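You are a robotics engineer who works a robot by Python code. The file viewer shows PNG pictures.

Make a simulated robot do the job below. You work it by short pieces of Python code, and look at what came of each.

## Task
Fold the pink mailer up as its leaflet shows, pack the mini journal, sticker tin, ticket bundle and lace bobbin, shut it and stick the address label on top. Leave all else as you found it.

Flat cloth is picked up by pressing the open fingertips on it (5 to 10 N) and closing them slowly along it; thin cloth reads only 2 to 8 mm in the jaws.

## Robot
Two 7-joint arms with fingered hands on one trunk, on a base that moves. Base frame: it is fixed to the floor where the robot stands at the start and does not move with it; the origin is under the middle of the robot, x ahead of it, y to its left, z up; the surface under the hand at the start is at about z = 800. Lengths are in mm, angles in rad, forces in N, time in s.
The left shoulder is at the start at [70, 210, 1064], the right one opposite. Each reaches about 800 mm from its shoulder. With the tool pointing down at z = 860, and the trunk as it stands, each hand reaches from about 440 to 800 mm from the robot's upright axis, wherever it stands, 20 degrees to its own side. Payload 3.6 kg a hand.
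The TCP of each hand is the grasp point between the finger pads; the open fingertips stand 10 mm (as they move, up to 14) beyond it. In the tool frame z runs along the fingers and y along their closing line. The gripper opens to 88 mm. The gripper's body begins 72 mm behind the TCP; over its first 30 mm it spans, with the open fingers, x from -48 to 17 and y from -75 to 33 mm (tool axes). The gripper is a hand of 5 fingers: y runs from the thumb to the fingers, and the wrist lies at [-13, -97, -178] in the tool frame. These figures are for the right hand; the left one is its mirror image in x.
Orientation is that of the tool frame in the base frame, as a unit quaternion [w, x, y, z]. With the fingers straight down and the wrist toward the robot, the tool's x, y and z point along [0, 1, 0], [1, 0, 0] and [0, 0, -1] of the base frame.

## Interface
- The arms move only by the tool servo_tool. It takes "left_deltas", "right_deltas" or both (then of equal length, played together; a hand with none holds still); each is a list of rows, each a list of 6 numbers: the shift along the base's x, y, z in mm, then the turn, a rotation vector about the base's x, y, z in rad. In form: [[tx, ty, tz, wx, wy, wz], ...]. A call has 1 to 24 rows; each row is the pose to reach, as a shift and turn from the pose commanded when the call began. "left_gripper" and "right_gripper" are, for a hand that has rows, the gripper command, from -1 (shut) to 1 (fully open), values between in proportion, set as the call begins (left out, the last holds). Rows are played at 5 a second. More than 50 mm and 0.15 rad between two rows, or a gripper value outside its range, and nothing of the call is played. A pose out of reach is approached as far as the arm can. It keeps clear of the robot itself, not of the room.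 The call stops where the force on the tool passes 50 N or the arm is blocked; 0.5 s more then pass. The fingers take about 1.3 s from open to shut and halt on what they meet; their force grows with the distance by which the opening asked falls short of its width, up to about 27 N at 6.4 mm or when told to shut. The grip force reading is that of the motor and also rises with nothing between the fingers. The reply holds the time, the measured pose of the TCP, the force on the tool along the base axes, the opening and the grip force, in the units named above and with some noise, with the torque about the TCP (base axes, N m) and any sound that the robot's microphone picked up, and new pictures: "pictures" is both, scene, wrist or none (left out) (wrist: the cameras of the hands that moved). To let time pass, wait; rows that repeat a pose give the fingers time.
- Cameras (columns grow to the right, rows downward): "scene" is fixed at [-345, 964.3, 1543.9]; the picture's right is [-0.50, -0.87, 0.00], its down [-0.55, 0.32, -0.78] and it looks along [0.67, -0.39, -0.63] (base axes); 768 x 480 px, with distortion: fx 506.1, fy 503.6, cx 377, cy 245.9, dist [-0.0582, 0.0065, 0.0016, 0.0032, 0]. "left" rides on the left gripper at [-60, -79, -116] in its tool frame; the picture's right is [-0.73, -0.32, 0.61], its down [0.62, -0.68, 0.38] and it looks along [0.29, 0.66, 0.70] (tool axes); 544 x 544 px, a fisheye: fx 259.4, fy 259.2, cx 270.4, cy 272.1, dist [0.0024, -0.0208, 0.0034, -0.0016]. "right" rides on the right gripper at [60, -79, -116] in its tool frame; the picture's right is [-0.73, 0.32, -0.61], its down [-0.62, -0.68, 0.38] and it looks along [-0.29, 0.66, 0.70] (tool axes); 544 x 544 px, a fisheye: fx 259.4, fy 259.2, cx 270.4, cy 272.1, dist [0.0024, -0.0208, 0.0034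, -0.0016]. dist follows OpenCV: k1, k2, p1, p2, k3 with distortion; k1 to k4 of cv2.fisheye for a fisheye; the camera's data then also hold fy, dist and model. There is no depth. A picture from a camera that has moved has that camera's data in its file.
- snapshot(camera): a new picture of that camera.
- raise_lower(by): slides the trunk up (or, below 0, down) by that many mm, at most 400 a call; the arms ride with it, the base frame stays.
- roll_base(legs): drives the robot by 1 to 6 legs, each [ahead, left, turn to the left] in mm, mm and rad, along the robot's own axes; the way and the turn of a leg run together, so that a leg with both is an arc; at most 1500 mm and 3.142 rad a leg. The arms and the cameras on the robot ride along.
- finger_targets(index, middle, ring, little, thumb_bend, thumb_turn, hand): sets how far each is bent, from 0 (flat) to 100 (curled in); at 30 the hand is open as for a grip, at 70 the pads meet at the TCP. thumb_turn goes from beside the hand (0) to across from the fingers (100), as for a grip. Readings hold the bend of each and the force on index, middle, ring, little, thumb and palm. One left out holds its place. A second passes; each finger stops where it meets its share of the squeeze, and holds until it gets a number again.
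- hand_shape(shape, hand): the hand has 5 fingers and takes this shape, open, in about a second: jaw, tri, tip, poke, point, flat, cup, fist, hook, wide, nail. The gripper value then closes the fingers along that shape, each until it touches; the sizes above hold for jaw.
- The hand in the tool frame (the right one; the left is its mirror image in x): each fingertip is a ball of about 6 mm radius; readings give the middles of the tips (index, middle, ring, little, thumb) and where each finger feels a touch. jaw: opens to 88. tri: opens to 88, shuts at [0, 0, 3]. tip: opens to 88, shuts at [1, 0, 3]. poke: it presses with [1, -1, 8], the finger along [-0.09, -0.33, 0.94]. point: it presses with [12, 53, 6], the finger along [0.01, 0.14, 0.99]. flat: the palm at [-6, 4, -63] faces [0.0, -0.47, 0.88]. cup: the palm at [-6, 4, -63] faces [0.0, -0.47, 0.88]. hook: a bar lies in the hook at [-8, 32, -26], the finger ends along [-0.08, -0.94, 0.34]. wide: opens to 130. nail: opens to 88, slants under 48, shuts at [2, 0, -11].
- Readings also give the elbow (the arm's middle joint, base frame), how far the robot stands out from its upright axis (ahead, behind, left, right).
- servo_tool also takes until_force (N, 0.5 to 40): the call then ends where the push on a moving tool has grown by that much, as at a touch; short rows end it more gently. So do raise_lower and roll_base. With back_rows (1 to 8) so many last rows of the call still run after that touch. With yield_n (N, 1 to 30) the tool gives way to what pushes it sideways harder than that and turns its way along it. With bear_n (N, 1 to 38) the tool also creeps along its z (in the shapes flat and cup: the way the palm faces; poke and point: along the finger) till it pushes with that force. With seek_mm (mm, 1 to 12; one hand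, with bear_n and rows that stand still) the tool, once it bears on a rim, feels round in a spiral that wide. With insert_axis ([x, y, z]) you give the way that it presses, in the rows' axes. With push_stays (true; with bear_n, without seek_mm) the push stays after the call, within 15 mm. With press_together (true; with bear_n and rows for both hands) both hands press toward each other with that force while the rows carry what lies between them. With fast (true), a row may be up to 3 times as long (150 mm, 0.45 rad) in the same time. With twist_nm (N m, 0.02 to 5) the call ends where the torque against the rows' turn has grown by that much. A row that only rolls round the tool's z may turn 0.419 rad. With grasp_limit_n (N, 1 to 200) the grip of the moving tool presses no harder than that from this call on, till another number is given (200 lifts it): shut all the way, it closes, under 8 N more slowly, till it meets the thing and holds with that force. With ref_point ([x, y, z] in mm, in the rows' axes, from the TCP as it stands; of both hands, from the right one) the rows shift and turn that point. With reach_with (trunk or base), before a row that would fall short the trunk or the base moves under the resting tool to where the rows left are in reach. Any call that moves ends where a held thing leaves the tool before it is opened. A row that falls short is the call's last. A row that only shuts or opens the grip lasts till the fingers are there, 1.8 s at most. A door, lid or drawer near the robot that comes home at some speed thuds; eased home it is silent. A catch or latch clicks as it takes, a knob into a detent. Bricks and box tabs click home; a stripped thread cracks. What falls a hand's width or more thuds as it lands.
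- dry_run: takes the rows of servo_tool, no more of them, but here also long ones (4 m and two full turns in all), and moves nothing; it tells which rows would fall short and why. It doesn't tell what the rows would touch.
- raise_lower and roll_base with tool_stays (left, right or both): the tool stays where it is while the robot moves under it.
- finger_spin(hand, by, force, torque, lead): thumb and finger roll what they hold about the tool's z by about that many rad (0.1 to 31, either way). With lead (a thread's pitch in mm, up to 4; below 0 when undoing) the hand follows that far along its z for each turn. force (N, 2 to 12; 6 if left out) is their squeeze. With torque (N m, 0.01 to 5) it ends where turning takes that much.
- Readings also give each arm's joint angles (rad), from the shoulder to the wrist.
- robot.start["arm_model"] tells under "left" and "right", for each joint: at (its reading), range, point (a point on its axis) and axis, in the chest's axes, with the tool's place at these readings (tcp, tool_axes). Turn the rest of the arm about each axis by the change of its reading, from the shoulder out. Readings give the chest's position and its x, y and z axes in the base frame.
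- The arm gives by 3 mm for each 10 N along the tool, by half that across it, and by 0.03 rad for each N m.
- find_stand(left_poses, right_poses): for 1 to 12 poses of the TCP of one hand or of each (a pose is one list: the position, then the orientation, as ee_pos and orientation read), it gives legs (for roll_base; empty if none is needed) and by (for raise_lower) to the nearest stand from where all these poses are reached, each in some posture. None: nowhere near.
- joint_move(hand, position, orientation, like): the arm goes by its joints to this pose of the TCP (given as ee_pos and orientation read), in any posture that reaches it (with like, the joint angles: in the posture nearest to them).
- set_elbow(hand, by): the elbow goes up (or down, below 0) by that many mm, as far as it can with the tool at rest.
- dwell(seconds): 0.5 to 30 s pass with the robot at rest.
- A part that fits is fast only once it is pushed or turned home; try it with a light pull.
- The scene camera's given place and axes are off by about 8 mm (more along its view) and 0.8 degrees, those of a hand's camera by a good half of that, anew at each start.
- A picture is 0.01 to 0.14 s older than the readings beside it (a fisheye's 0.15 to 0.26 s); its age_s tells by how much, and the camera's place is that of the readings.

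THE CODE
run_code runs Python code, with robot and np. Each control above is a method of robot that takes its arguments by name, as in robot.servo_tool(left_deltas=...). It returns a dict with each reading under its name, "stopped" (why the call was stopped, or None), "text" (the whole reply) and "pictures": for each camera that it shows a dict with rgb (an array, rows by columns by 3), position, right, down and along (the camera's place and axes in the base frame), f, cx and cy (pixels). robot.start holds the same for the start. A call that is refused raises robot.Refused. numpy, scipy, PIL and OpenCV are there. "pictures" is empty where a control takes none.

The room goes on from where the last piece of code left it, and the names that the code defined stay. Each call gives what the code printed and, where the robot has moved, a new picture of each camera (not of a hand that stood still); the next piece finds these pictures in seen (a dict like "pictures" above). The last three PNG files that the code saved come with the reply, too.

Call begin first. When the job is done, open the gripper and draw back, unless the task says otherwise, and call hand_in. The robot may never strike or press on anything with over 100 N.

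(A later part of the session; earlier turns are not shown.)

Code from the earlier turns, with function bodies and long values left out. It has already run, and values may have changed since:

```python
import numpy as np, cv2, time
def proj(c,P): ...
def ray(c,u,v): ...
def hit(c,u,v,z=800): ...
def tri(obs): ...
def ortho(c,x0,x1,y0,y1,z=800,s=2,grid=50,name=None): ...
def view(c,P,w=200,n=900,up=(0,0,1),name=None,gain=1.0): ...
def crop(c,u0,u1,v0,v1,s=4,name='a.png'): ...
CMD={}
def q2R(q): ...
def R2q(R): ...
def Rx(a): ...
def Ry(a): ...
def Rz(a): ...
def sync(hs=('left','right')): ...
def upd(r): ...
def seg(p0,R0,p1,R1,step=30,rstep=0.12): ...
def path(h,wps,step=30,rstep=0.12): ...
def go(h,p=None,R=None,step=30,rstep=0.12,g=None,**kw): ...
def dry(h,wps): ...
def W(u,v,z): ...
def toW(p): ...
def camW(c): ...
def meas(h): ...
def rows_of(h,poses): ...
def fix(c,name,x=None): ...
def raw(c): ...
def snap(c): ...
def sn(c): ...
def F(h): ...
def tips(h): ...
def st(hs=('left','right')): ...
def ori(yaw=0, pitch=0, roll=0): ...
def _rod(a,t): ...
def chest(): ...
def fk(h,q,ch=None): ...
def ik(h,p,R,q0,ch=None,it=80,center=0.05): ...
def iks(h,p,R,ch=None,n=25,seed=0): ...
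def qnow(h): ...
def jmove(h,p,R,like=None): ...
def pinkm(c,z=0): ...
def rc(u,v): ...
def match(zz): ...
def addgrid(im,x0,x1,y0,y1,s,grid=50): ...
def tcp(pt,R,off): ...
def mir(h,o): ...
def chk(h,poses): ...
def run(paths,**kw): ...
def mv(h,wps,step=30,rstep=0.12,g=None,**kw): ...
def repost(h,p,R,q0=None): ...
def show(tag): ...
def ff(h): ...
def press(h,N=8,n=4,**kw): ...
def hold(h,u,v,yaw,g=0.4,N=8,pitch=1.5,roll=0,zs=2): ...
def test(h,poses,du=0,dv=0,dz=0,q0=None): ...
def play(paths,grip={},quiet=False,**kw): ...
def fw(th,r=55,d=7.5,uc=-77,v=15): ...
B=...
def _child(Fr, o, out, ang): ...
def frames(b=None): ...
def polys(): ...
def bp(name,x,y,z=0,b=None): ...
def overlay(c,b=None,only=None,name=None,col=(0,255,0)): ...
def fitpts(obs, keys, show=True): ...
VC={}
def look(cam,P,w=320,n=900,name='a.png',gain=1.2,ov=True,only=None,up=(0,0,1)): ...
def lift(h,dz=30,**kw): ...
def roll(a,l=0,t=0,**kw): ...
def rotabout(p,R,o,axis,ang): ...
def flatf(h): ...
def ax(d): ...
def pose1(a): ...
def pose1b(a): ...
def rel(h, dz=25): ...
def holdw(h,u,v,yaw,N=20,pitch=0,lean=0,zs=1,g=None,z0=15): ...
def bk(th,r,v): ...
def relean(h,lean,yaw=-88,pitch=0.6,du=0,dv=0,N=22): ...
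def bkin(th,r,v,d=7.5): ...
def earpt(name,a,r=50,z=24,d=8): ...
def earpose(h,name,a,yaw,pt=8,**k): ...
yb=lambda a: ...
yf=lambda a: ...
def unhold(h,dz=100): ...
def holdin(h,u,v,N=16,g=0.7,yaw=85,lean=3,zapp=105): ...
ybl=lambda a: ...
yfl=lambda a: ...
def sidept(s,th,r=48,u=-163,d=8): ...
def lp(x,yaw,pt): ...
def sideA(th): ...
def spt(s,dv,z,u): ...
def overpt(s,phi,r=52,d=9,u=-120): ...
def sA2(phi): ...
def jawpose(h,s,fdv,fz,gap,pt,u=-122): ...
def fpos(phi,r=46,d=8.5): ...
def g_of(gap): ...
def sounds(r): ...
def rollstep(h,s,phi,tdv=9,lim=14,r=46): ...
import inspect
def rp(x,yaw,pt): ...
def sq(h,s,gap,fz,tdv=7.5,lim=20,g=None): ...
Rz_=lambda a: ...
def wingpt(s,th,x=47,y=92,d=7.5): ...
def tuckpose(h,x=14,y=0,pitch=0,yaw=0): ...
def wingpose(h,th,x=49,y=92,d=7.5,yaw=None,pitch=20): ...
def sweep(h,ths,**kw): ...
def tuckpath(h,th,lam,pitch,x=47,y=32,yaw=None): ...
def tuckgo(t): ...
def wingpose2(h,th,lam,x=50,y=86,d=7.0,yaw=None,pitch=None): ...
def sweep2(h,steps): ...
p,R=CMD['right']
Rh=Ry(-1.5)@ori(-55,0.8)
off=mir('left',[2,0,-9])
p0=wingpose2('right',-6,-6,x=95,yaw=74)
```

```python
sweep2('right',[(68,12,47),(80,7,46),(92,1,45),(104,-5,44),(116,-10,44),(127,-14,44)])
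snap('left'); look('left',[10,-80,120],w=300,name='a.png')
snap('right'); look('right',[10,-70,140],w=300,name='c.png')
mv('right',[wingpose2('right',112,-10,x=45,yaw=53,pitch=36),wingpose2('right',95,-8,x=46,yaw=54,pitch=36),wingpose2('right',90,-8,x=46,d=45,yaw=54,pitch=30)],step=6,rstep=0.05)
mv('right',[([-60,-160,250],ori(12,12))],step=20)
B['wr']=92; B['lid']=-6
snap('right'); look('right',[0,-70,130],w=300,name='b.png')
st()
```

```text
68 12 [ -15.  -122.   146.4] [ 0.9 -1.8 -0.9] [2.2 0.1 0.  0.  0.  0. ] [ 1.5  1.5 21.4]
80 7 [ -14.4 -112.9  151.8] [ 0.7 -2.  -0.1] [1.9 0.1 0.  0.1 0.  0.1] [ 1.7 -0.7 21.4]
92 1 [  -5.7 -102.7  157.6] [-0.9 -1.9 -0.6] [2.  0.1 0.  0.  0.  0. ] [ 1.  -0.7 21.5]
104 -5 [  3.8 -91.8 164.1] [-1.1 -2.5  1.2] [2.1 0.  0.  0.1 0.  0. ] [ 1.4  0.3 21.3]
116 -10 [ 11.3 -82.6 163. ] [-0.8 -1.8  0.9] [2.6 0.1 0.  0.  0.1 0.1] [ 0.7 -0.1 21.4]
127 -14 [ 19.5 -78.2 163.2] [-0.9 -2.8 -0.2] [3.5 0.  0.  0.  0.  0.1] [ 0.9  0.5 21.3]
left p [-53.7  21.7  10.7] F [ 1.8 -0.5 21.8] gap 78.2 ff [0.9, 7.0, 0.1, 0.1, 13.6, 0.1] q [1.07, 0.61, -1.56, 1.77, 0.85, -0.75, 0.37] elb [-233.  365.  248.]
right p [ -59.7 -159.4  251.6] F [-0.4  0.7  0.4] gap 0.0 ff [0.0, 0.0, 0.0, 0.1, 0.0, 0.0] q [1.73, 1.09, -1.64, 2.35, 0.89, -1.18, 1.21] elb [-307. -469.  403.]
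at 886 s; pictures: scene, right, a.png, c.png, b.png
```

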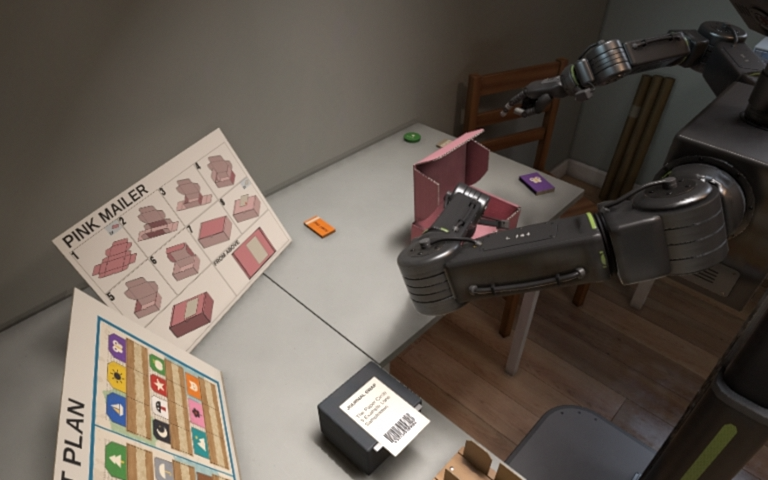

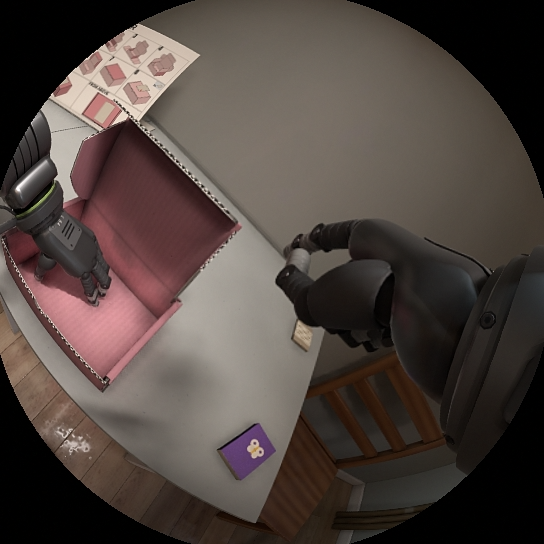

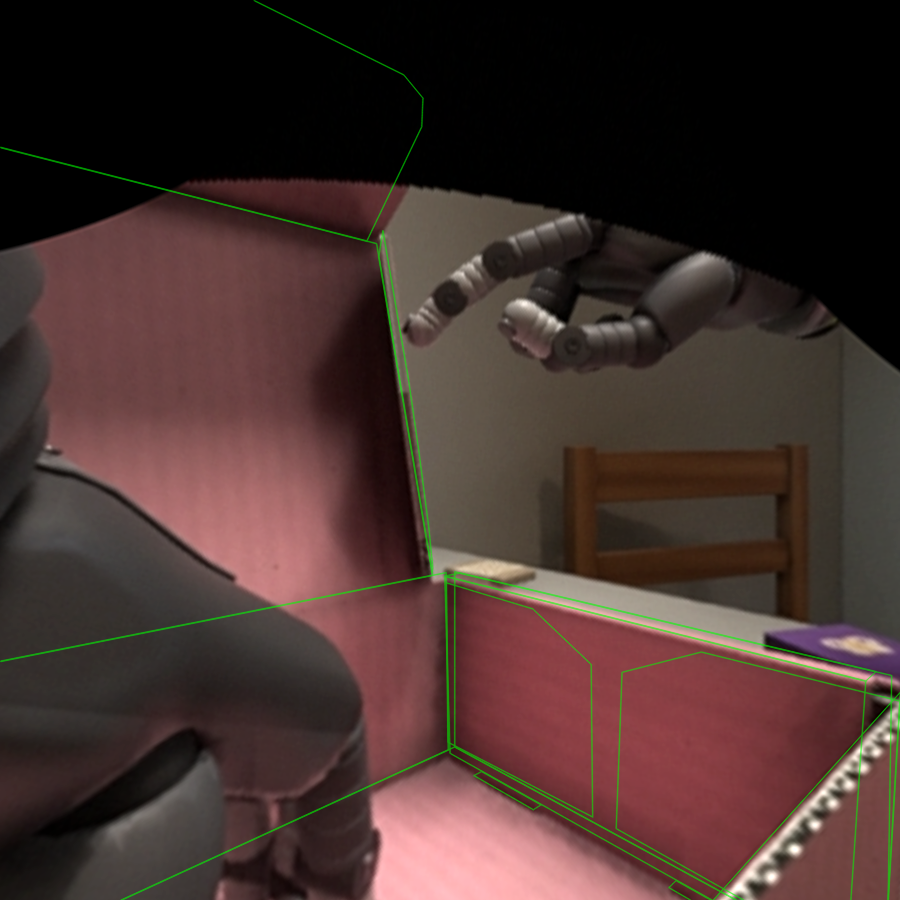

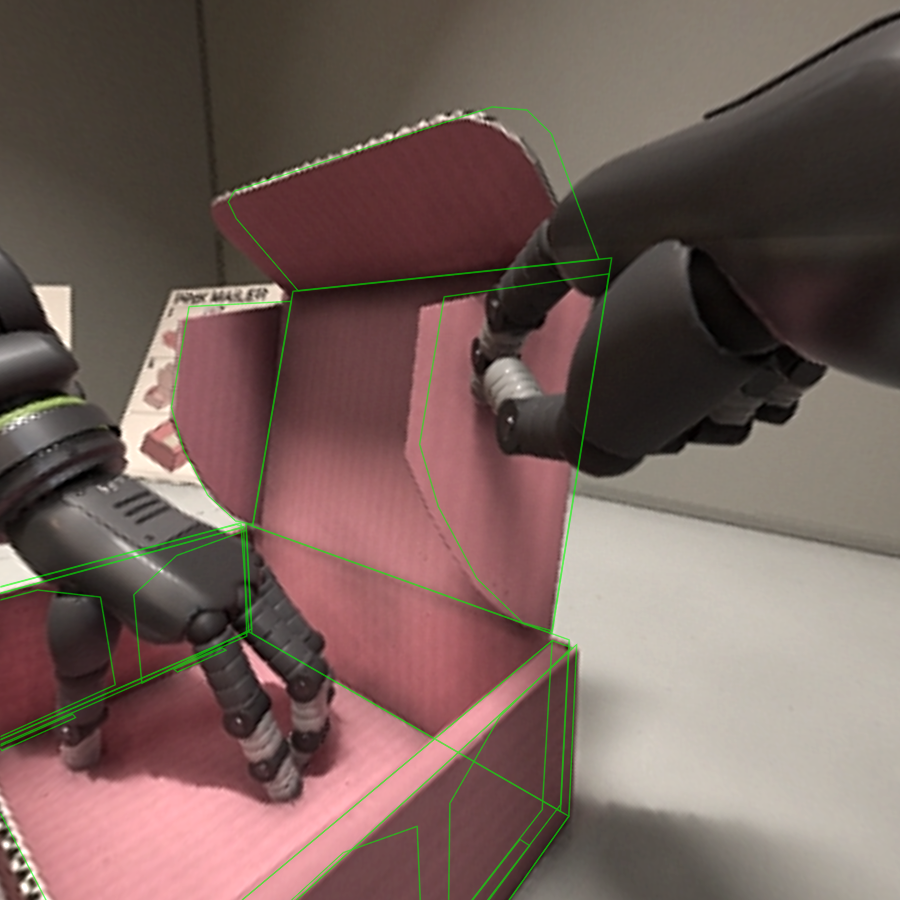

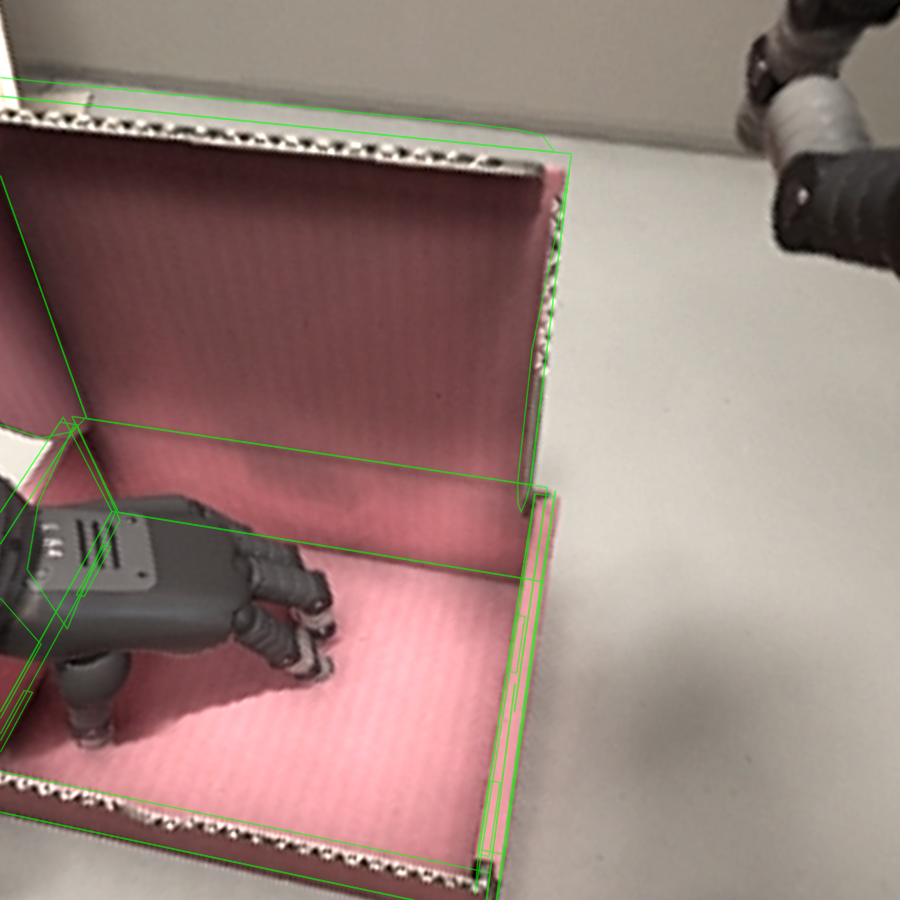

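```python
B['lid']=-3; B['wr']=89
mv('right',[wingpose2('right',89,-3,x=47,d=45,yaw=56,pitch=32),wingpose2('right',89,-3,x=47,d=10,yaw=56,pitch=34)],step=15)
sweep2('right',[(104,-5,47),(118,-10,46),(127,-14,45),(133,-17,45)])
snap('left'); look('left',[10,-80,120],w=300,name='a.png')
mv('right',[wingpose2('right',114,-12,x=45,yaw=53,pitch=36),wingpose2('right',98,-9,x=46,yaw=54,pitch=36),wingpose2('right',92,-8,x=46,d=45,yaw=54,pitch=30)],step=6,rstep=0.05)
mv('right',[([-60,-160,250],ori(12,12))],step=20)
B['wr']=94; B['lid']=-6
snap('right'); look('right',[0,-70,130],w=300,name='b.png')
st()
```

```text
104 -5 [ -0.4 -91.1 161.7] [-0.1 -1.6 -0.6] [0.9 0.2 0.1 0.1 0.  0. ] [ 0.  -1.  22.1]
118 -10 [ 10.3 -79.3 164. ] [ 0.2 -1.9  0.4] [2.1 0.  0.  0.  0.1 0. ] [-0.9 -0.4 20.9]
127 -14 [ 21.1 -71.3 167.5] [-1.  -1.8 -0.7] [2.2 0.  0.1 0.1 0.1 0. ] [ 0.9 -0.4 20.4]
133 -17 [ 28.3 -69.5 167.8] [-1.2 -2.   0.5] [2.5 0.  0.1 0.1 0.  0. ] [ 0.2 -0.2 22. ]
left p [-53.2  21.8  10.6] F [-0.4  0.  21.7] gap 78.3 ff [1.0, 7.9, 0.0, 0.0, 12.3, 0.0] q [1.07, 0.61, -1.57, 1.77, 0.85, -0.74, 0.37] elb [-234.  367.  251.]
right p [ -58.3 -157.6  251.6] F [-0.5  0.1  0.2] gap 0.0 ff [0.1, 0.1, 0.0, 0.0, 0.0, 0.0] q [1.81, 1.08, -1.74, 2.35, 0.88, -1.14, 1.24] elb [-306. -468.  416.]
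at 901 s; pictures: scene, a.png, b.png
```

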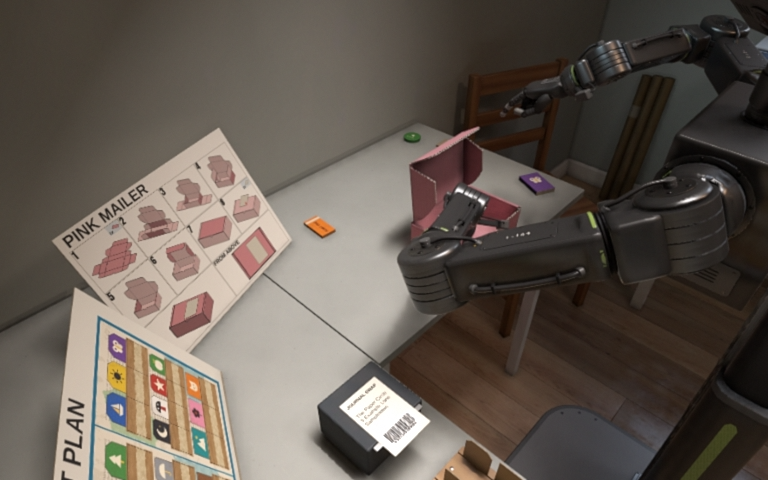

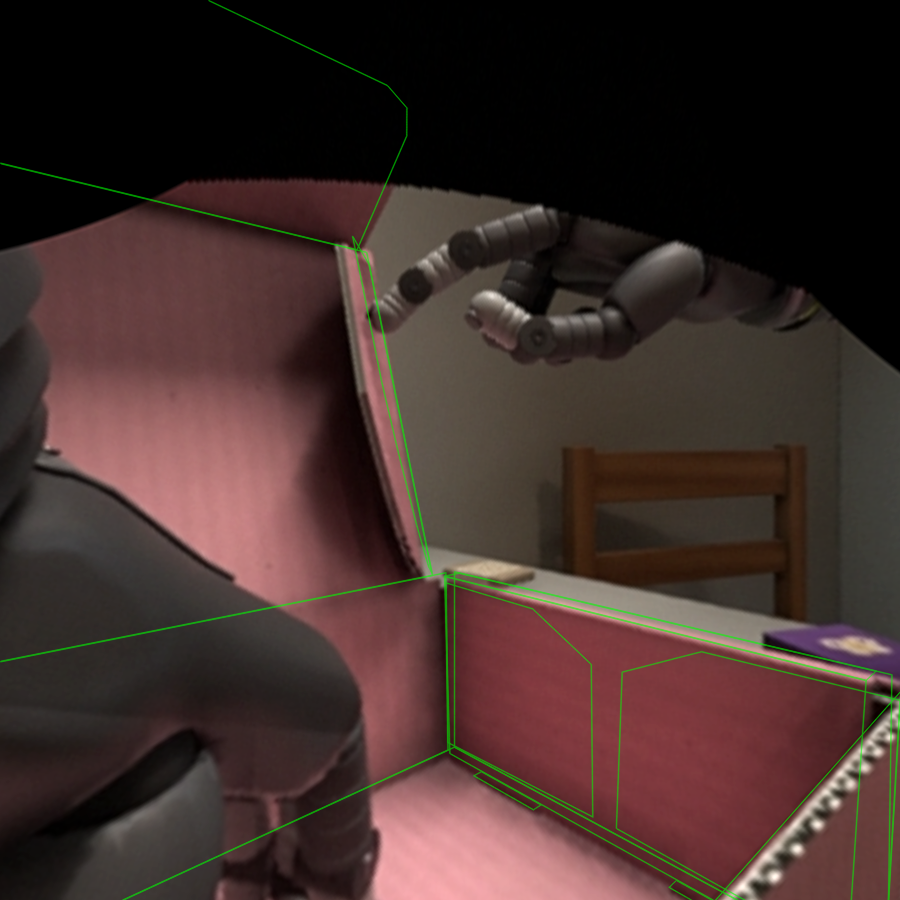

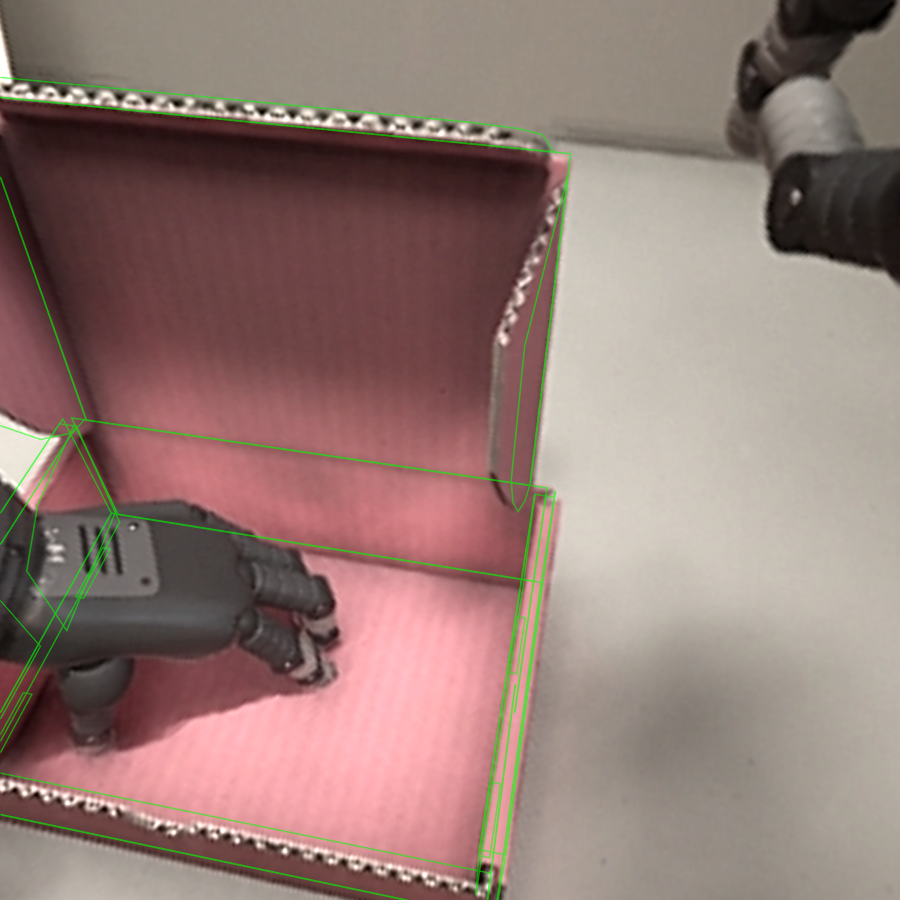

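```python
B['wr']=101
press('left',2,n=4,insert_axis=[0,0,-1]); rel('left',12)
p,R=CMD['left']
mv('left',[(np.array([p[0]-8,p[1],50]),R),(np.array([p[0]-12,p[1],100]),R),([-110,130,115],R),([-90,230,170],ori(-50,5))],step=15)
mv('right',[([-10,-290,150],ori(35,0))],step=25)
for i in range(2): upd(robot.hand_shape(shape='jaw',hand='right'))
sync()
snap('right'); snap('left'); snap('scene')
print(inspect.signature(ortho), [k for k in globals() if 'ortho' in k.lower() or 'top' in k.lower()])
look('right',[-25,-330,13],w=220,name='b.png',ov=False)
look('scene',[-20,0,100],w=480,name='a.png')
look('left',[-20,0,60],w=380,name='c.png')
st()
```

```text
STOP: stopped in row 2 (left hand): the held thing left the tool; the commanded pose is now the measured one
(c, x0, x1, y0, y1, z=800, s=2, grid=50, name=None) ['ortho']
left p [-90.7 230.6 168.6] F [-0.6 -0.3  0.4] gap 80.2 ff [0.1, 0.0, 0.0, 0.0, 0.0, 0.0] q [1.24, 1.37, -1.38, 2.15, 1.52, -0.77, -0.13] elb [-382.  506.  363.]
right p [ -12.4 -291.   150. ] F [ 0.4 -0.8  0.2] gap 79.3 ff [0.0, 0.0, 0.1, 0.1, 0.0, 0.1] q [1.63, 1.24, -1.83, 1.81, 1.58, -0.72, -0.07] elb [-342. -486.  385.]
at 916 s; pictures: scene, right, left, b.png, a.png, c.png
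```

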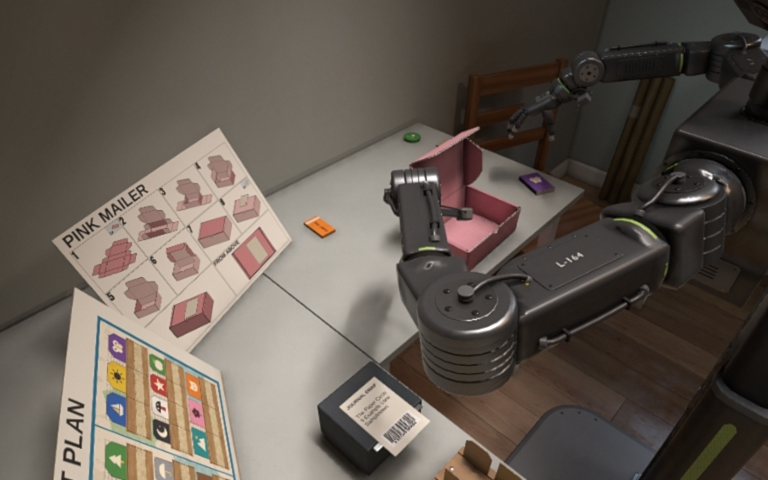

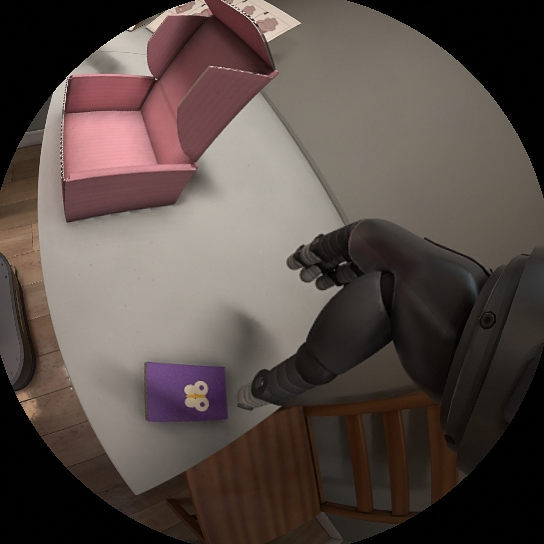

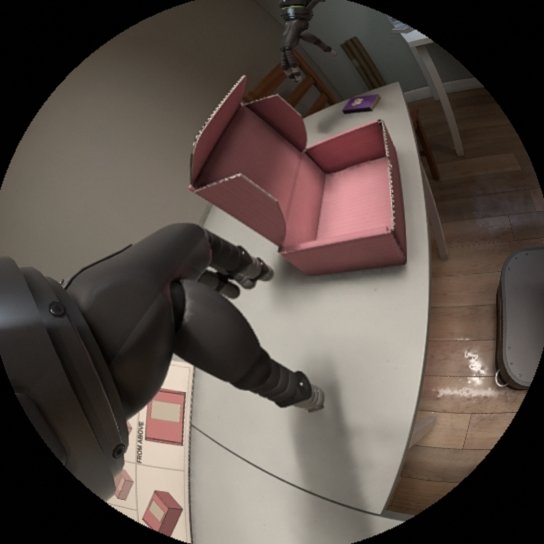

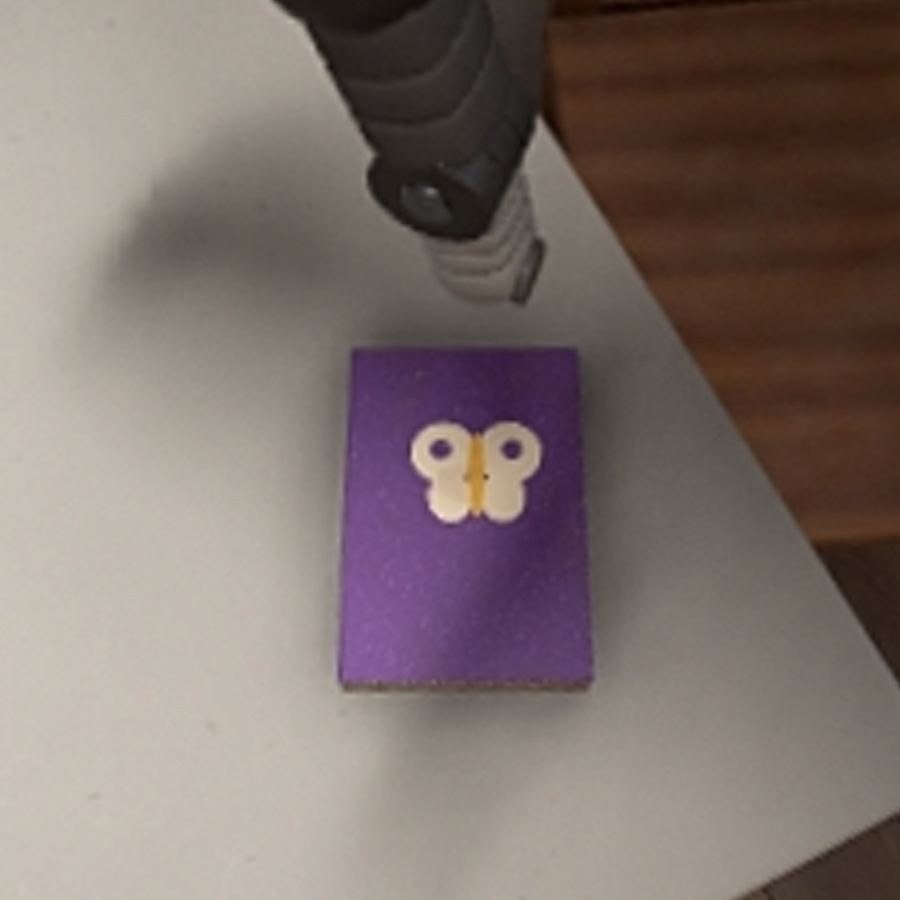

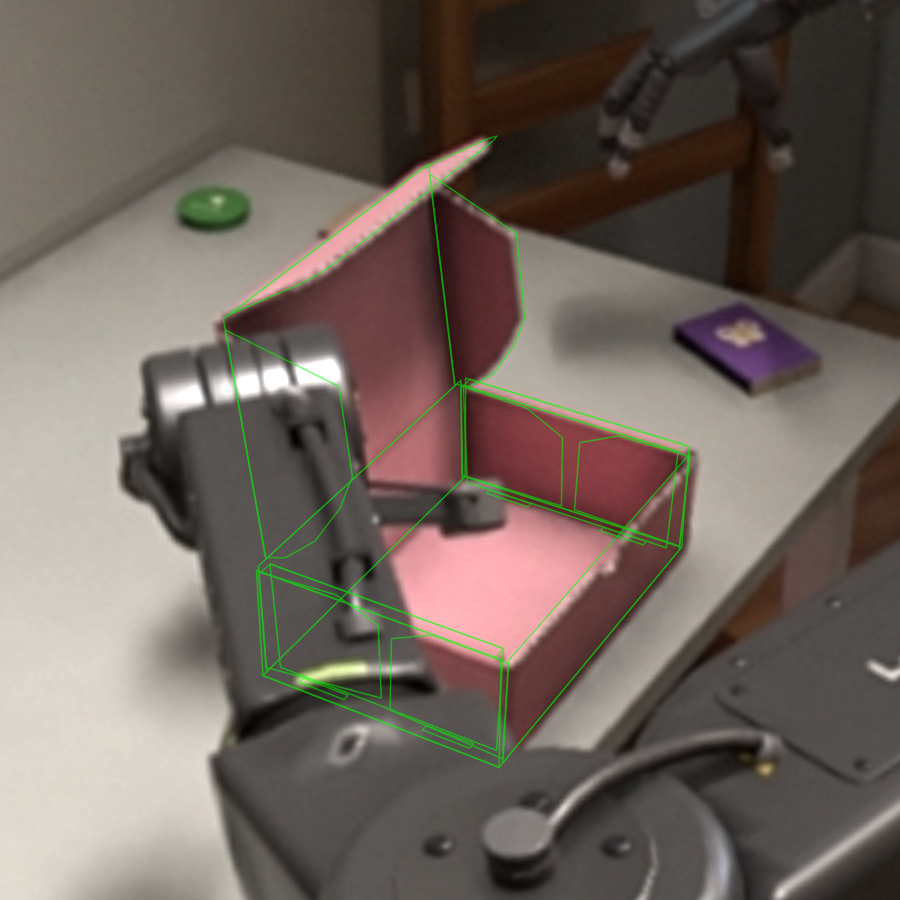

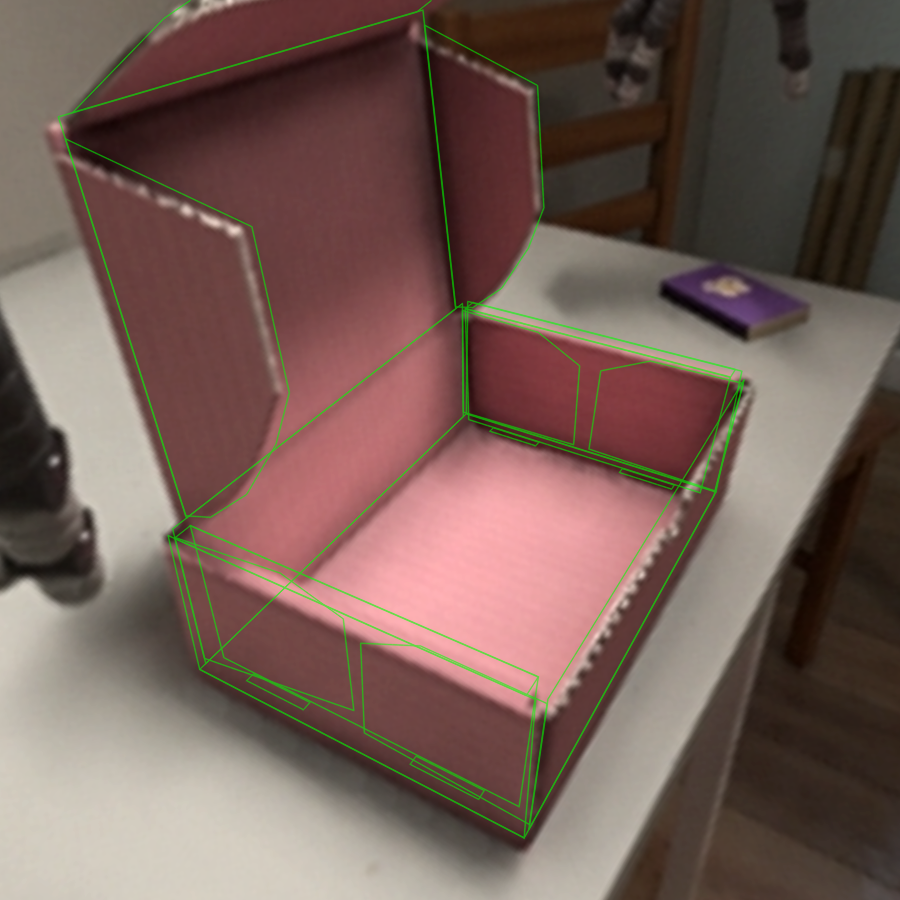

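```python
def hw(c,px,py,z): return toW(hit(c,px,py,800+z))
print(hit(VC['b'],352,349,813), VC['b'].keys())
cb=[(352,349),(579,348),(594,682),(341,682)]; ca=[(673,336),(741,304),(820,358),(753,386)]; cc=[(660,285),(722,263),(808,305),(746,327)]
for z in [10,14]:
    Q=np.array([hw(VC['b'],*p,z) for p in cb]); print(z,Q.round(1),Q.mean(0),[round(np.linalg.norm(Q[i]-Q[(i+1)%4]),1) for i in range(4)])
for i in range(4):
    try: print(tri([(VC['b'],*cb[i]),(VC['a'],*ca[i])]))
    except Exception as e: print(e); break
print('bottom edge',hw(VC['b'],342,693,0),hw(VC['b'],591,694,0))
```

```text
[-407.9 -207.7  813. ] dict_keys(['position', 'right', 'down', 'along', 'f', 'fy', 'cx', 'cy', 'dist', 'model', 'rgb'])
10 [[-924.9 -303.8   10. ]
 [-842.5 -208.9   10. ]
 [-704.4 -331.4   10. ]
 [-786.1 -424.5   10. ]] [-814.5 -317.1   10. ] [np.float64(125.7), np.float64(184.6), np.float64(123.9), np.float64(183.9)]
14 [[-926.8 -302.7   14. ]
 [-843.7 -207.1   14. ]
 [-704.7 -330.5   14. ]
 [-787.  -424.2   14. ]] [-815.5 -316.1   14. ] [np.float64(126.7), np.float64(185.9), np.float64(124.8), np.float64(185.3)]
(array([  13.7, -321.4,    1.4]), [2.7634026097182662, 2.763402609718327])
(array([ -12.1, -373.8,    7.4]), [0.540770527956364, 0.5407705279563272])
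(array([ -89.4, -335.5,    9.3]), [0.41165768205017145, 0.41165768205012765])
(array([ -65.4, -283.8,    7.2]), [0.989374946574737, 0.9893749465747594])
bottom edge [-779.6 -428.     0. ] [-700.6 -338.7    0. ]
at 916 s; pictures: none, as the robot has not moved
```

```python
def hw(c,px,py,z): return np.array(hit(c,px,py,z))
def quad(c,pts,z):
    Q=np.array([hw(c,*p,z) for p in pts]); L=[round(float(np.linalg.norm(Q[i]-Q[(i+1)%4])),1) for i in range(4)]
    A=[round(float(np.degrees(np.arctan2(*(Q[(i+1)%4]-Q[i])[1::-1]))),1) for i in range(4)]
    print('z',z,'centre',Q.mean(0).round(1),'len',L,'dir',A); return Q
for z in [8,13]: quad(VC['b'],cb,z); quad(VC['a'],ca,z); quad(VC['c'],cc,z)
print('bottom edge',hw(VC['b'],342,693,0),hw(VC['b'],591,694,0), hw(VC['b'],341,682,12),hw(VC['b'],594,682,12))
print('scene side',hw(VC['a'],754,395,0),hw(VC['a'],753,386,10),hw(VC['a'],753,386,14))
print('table corner etc',hw(VC['b'],545,120,0),hw(VC['b'],898,690,0),hw(VC['b'],740,898,0))
```

```text
z 8 centre [ -38.2 -328.3    8. ] len [58.9, 86.5, 58.0, 86.2] dir [-115.2, 154.2, 64.5, -25.2]
z 8 centre [ -40.7 -325.7    8. ] len [65.5, 82.9, 58.8, 77.4] dir [-106.4, 154.8, 68.9, -20.7]
z 8 centre [ -41.5 -325.6    8. ] len [65.4, 80.9, 59.8, 77.1] dir [-111.2, 153.6, 65.5, -22.5]
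z 13 centre [ -39.8 -327.5   13. ] len [57.8, 84.8, 56.9, 84.5] dir [-115.2, 154.2, 64.5, -25.2]
z 13 centre [ -44.2 -317.9   13. ] len [65.0, 82.3, 58.4, 76.9] dir [-106.4, 154.8, 68.9, -20.7]
z 13 centre [ -44.2 -314.8   13. ] len [64.2, 79.4, 58.7, 75.7] dir [-111.2, 153.6, 65.5, -22.5]
bottom edge [ -65.4 -282.7    0. ] [ -90.8 -335.6    0. ] [ -65.5 -283.6   12. ] [ -90.1 -335.1   12. ]
scene side [ -67.2 -285.     0. ] [ -68.3 -279.6   10. ] [ -70.9 -273.7   14. ]
table corner etc [  62.8 -403.     0. ] [-121.1 -401.4    0. ] [-144.2 -344.     0. ]
at 916 s; pictures: none, as the robot has not moved
```

```python
def gpose(h,c,yaw,z,pitch=0.8,xo=-2):
    R=ori(yaw,pitch); return (tcp([c[0],c[1],z],R,mir(h,[xo,0,0])),R)
J=np.array([-39,-327.5])
mv('right',[gpose('right',J,64.6,90),gpose('right',J,64.6,36)],step=15,g=g_of(80))
snap('right'); look('right',[J[0],J[1],10],w=200,name='b.png',ov=False)
print(tips('right')); st(['right'])
```

```text
[[ -23.7 -282.6   34.8]
 [ -10.9 -289.2   35.3]
 [   1.4 -293.3   37.8]
 [  12.2 -301.9   52.5]
 [ -60.7 -368.3   34.7]]
right p [ -40.  -326.3   37.6] F [ 0.6 -0.2  0.5] gap 78.4 ff [0.1, 0.0, 0.0, 0.0, 0.0, 0.0] q [1.3, 1.17, -1.76, 1.48, 2.19, -0.75, -1.22] elb [-331. -478.  343.]
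at 921 s; pictures: scene, right, b.png
```

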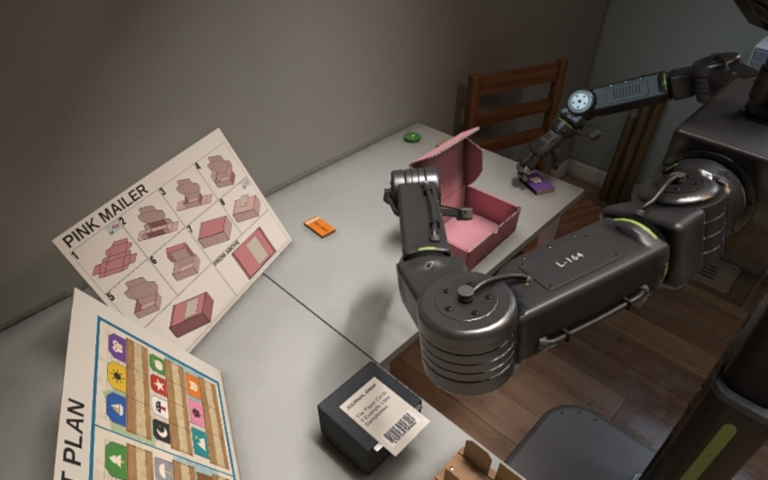

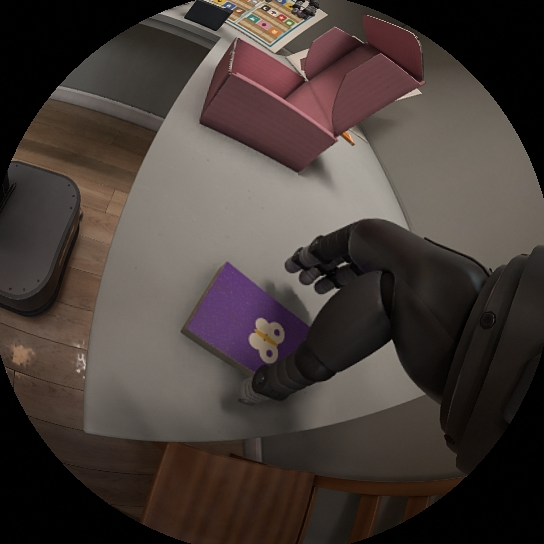

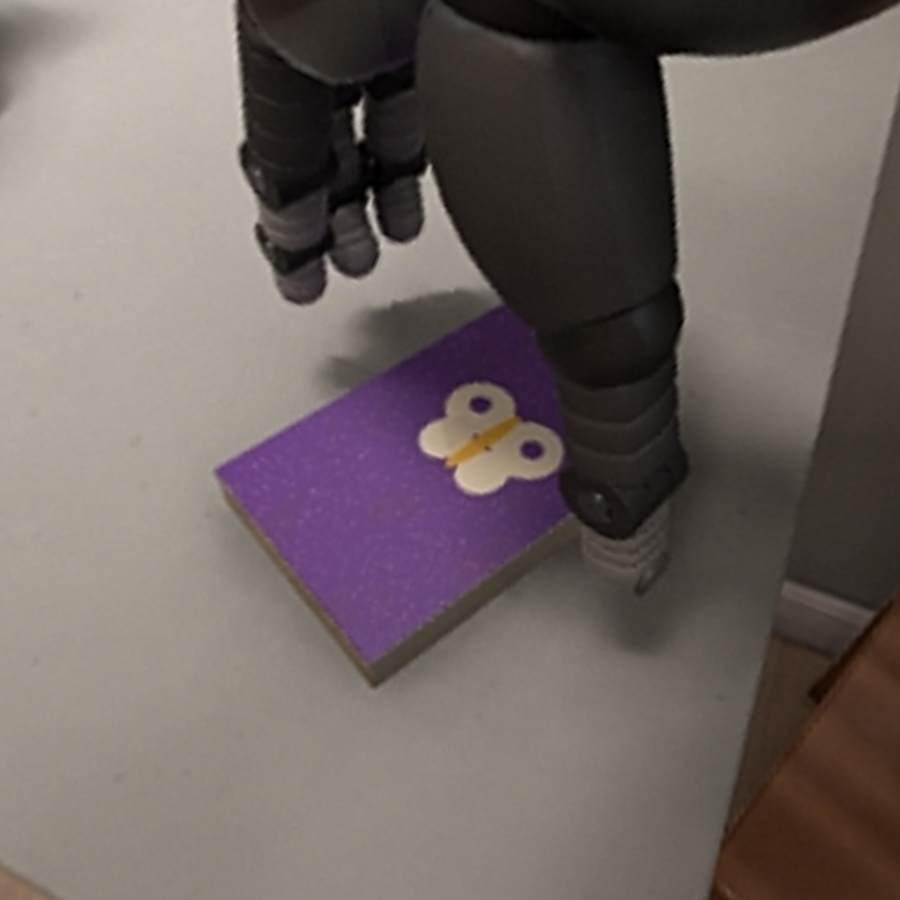

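```python
print(hw(VC['b'],216,470,11),hw(VC['b'],369,661,11),hw(VC['b'],376,686,0),hw(VC['b'],500,307,11))
def pick(h,c,yaw,lim=8,up=1.0,pitch=0.8,xo=-2,lift=30):
    p,R=gpose(h,c,yaw,0,pitch,xo)
    r=go(h,p+[0,0,4],step=3,until_force=2.0)
    print('touch',meas(h)[0],tips(h)[[0,1,4],2],F(h),ff(h))
    sync([h]); q,_=CMD[h]; q=np.array([p[0],p[1],q[2]+up])
    r=play({h:[(q,R)]*2})
    r=play({h:[(q,R)]*9},grip={h:-1},grasp_limit_n=lim)
    print('closed',r[h+'_finger_gap'],tips(h)[[0,1,4]].ravel(),F(h),ff(h))
    r=play({h:seg(q,R,q+[0,0,lift],R,8)})
    print('lifted',r[h+'_finger_gap'],F(h),ff(h))
    return q[2]
zg=pick('right',J,64.6,lim=8)
snap('right'); look('right',meas('right')[0],w=200,name='b.png',ov=False)
snap('scene'); look('scene',meas('right')[0],w=260,name='a.png',ov=False)
```

```text
[ -66.4 -284.6   11. ] [ -90.7 -335.6   11. ] [ -90.7 -336.2    0. ] [   8.4 -319.5   11. ]
touch [ -39.6 -326.6    8.4] [5.6 6.6 5.5] [0.3 0.1 1.2] [0.1 1.1 0.  0.  0.1 0. ]
closed 54.3 [ -32.3 -295.9    6.3  -19.  -303.     6.5  -55.8 -358.6    6.8] [ 1.1 -0.9  1.1] [3.8 3.2 0.5 0.  7.9 0.1]
lifted 54.0 [ 0.3  0.2 -0.4] [3.8 3.1 0.7 0.  7.4 0.1]
at 928 s; pictures: scene, right, b.png, a.png
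```

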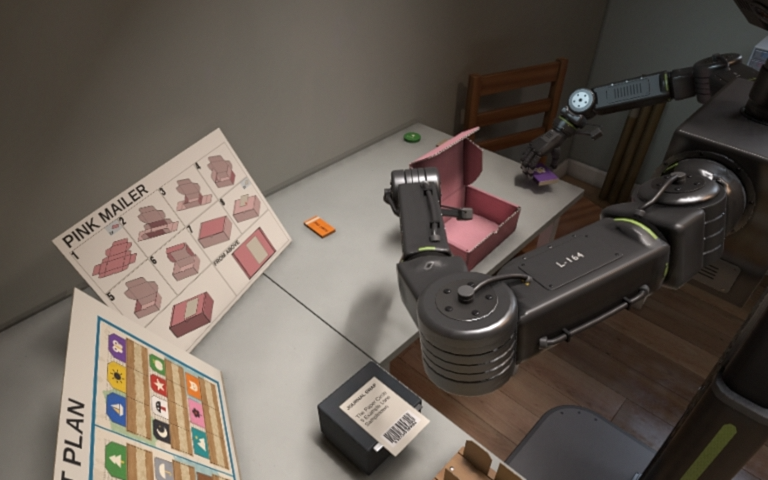

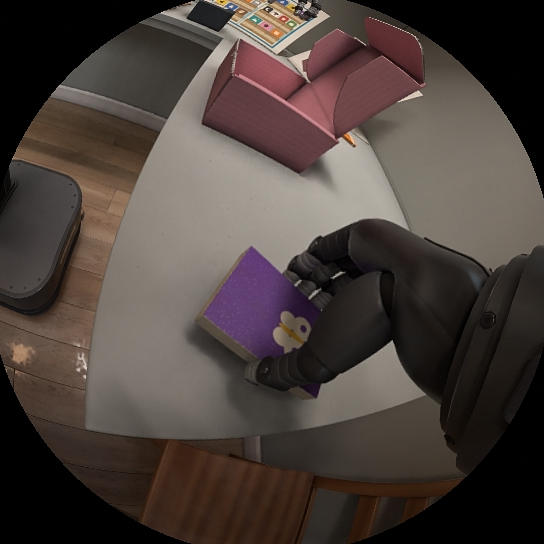

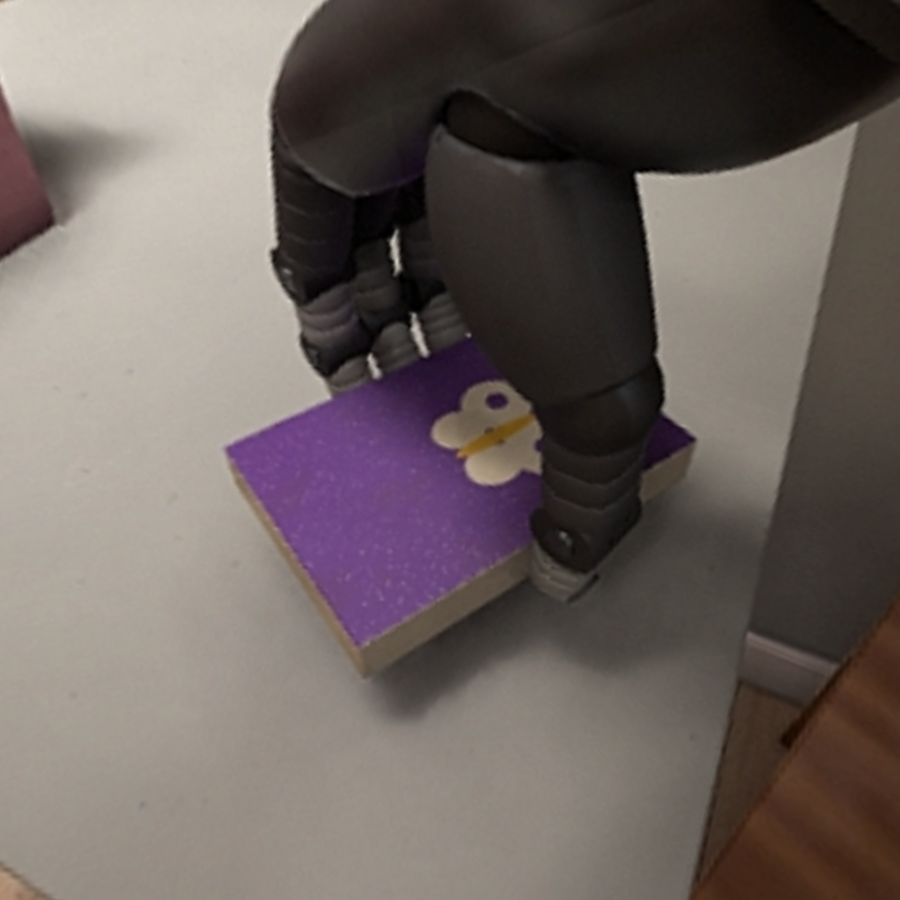

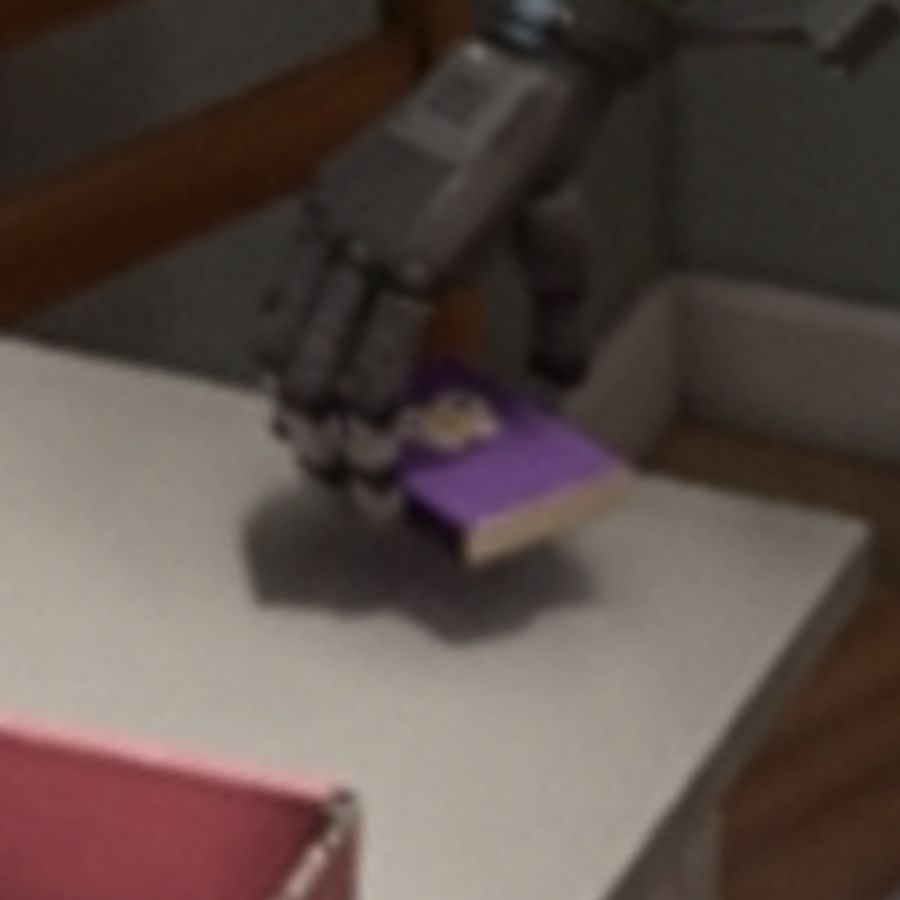

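```python
def bx(x,y,z=0):
    O,Rb=frames()['base']; P=O+Rb@np.array([x,y,0.]); P[2]=z; return P
r=mv('right',[gpose('right',(-50,-310),55,105),gpose('right',(-82,-190),22,105),gpose('right',bx(-42,-28),B['yaw']+4,105),gpose('right',bx(-2,-26),B['yaw'],98)],step=16,rstep=0.08)
print(r['right_finger_gap'],F('right'),ff('right'))
snap('right'); look('right',bx(0,-30,40),w=260,name='b.png')
snap('left'); look('left',bx(0,-30,90),w=340,name='c.png')
st(['right'])
```

```text
54.0 [-0.7 -0.6 -1. ] [3.7 3.  0.6 0.  7.5 0. ]
right p [-41.8 -24.4  96.7] F [-0.7 -0.6 -1. ] gap 54.0 ff [3.7, 3.0, 0.6, 0.0, 7.5, 0.0] q [1.6, 0.44, -1.97, 1.96, 0.75, -1.23, 1.73] elb [-181. -313.  384.]
at 935 s; pictures: scene, right, b.png, c.png
```

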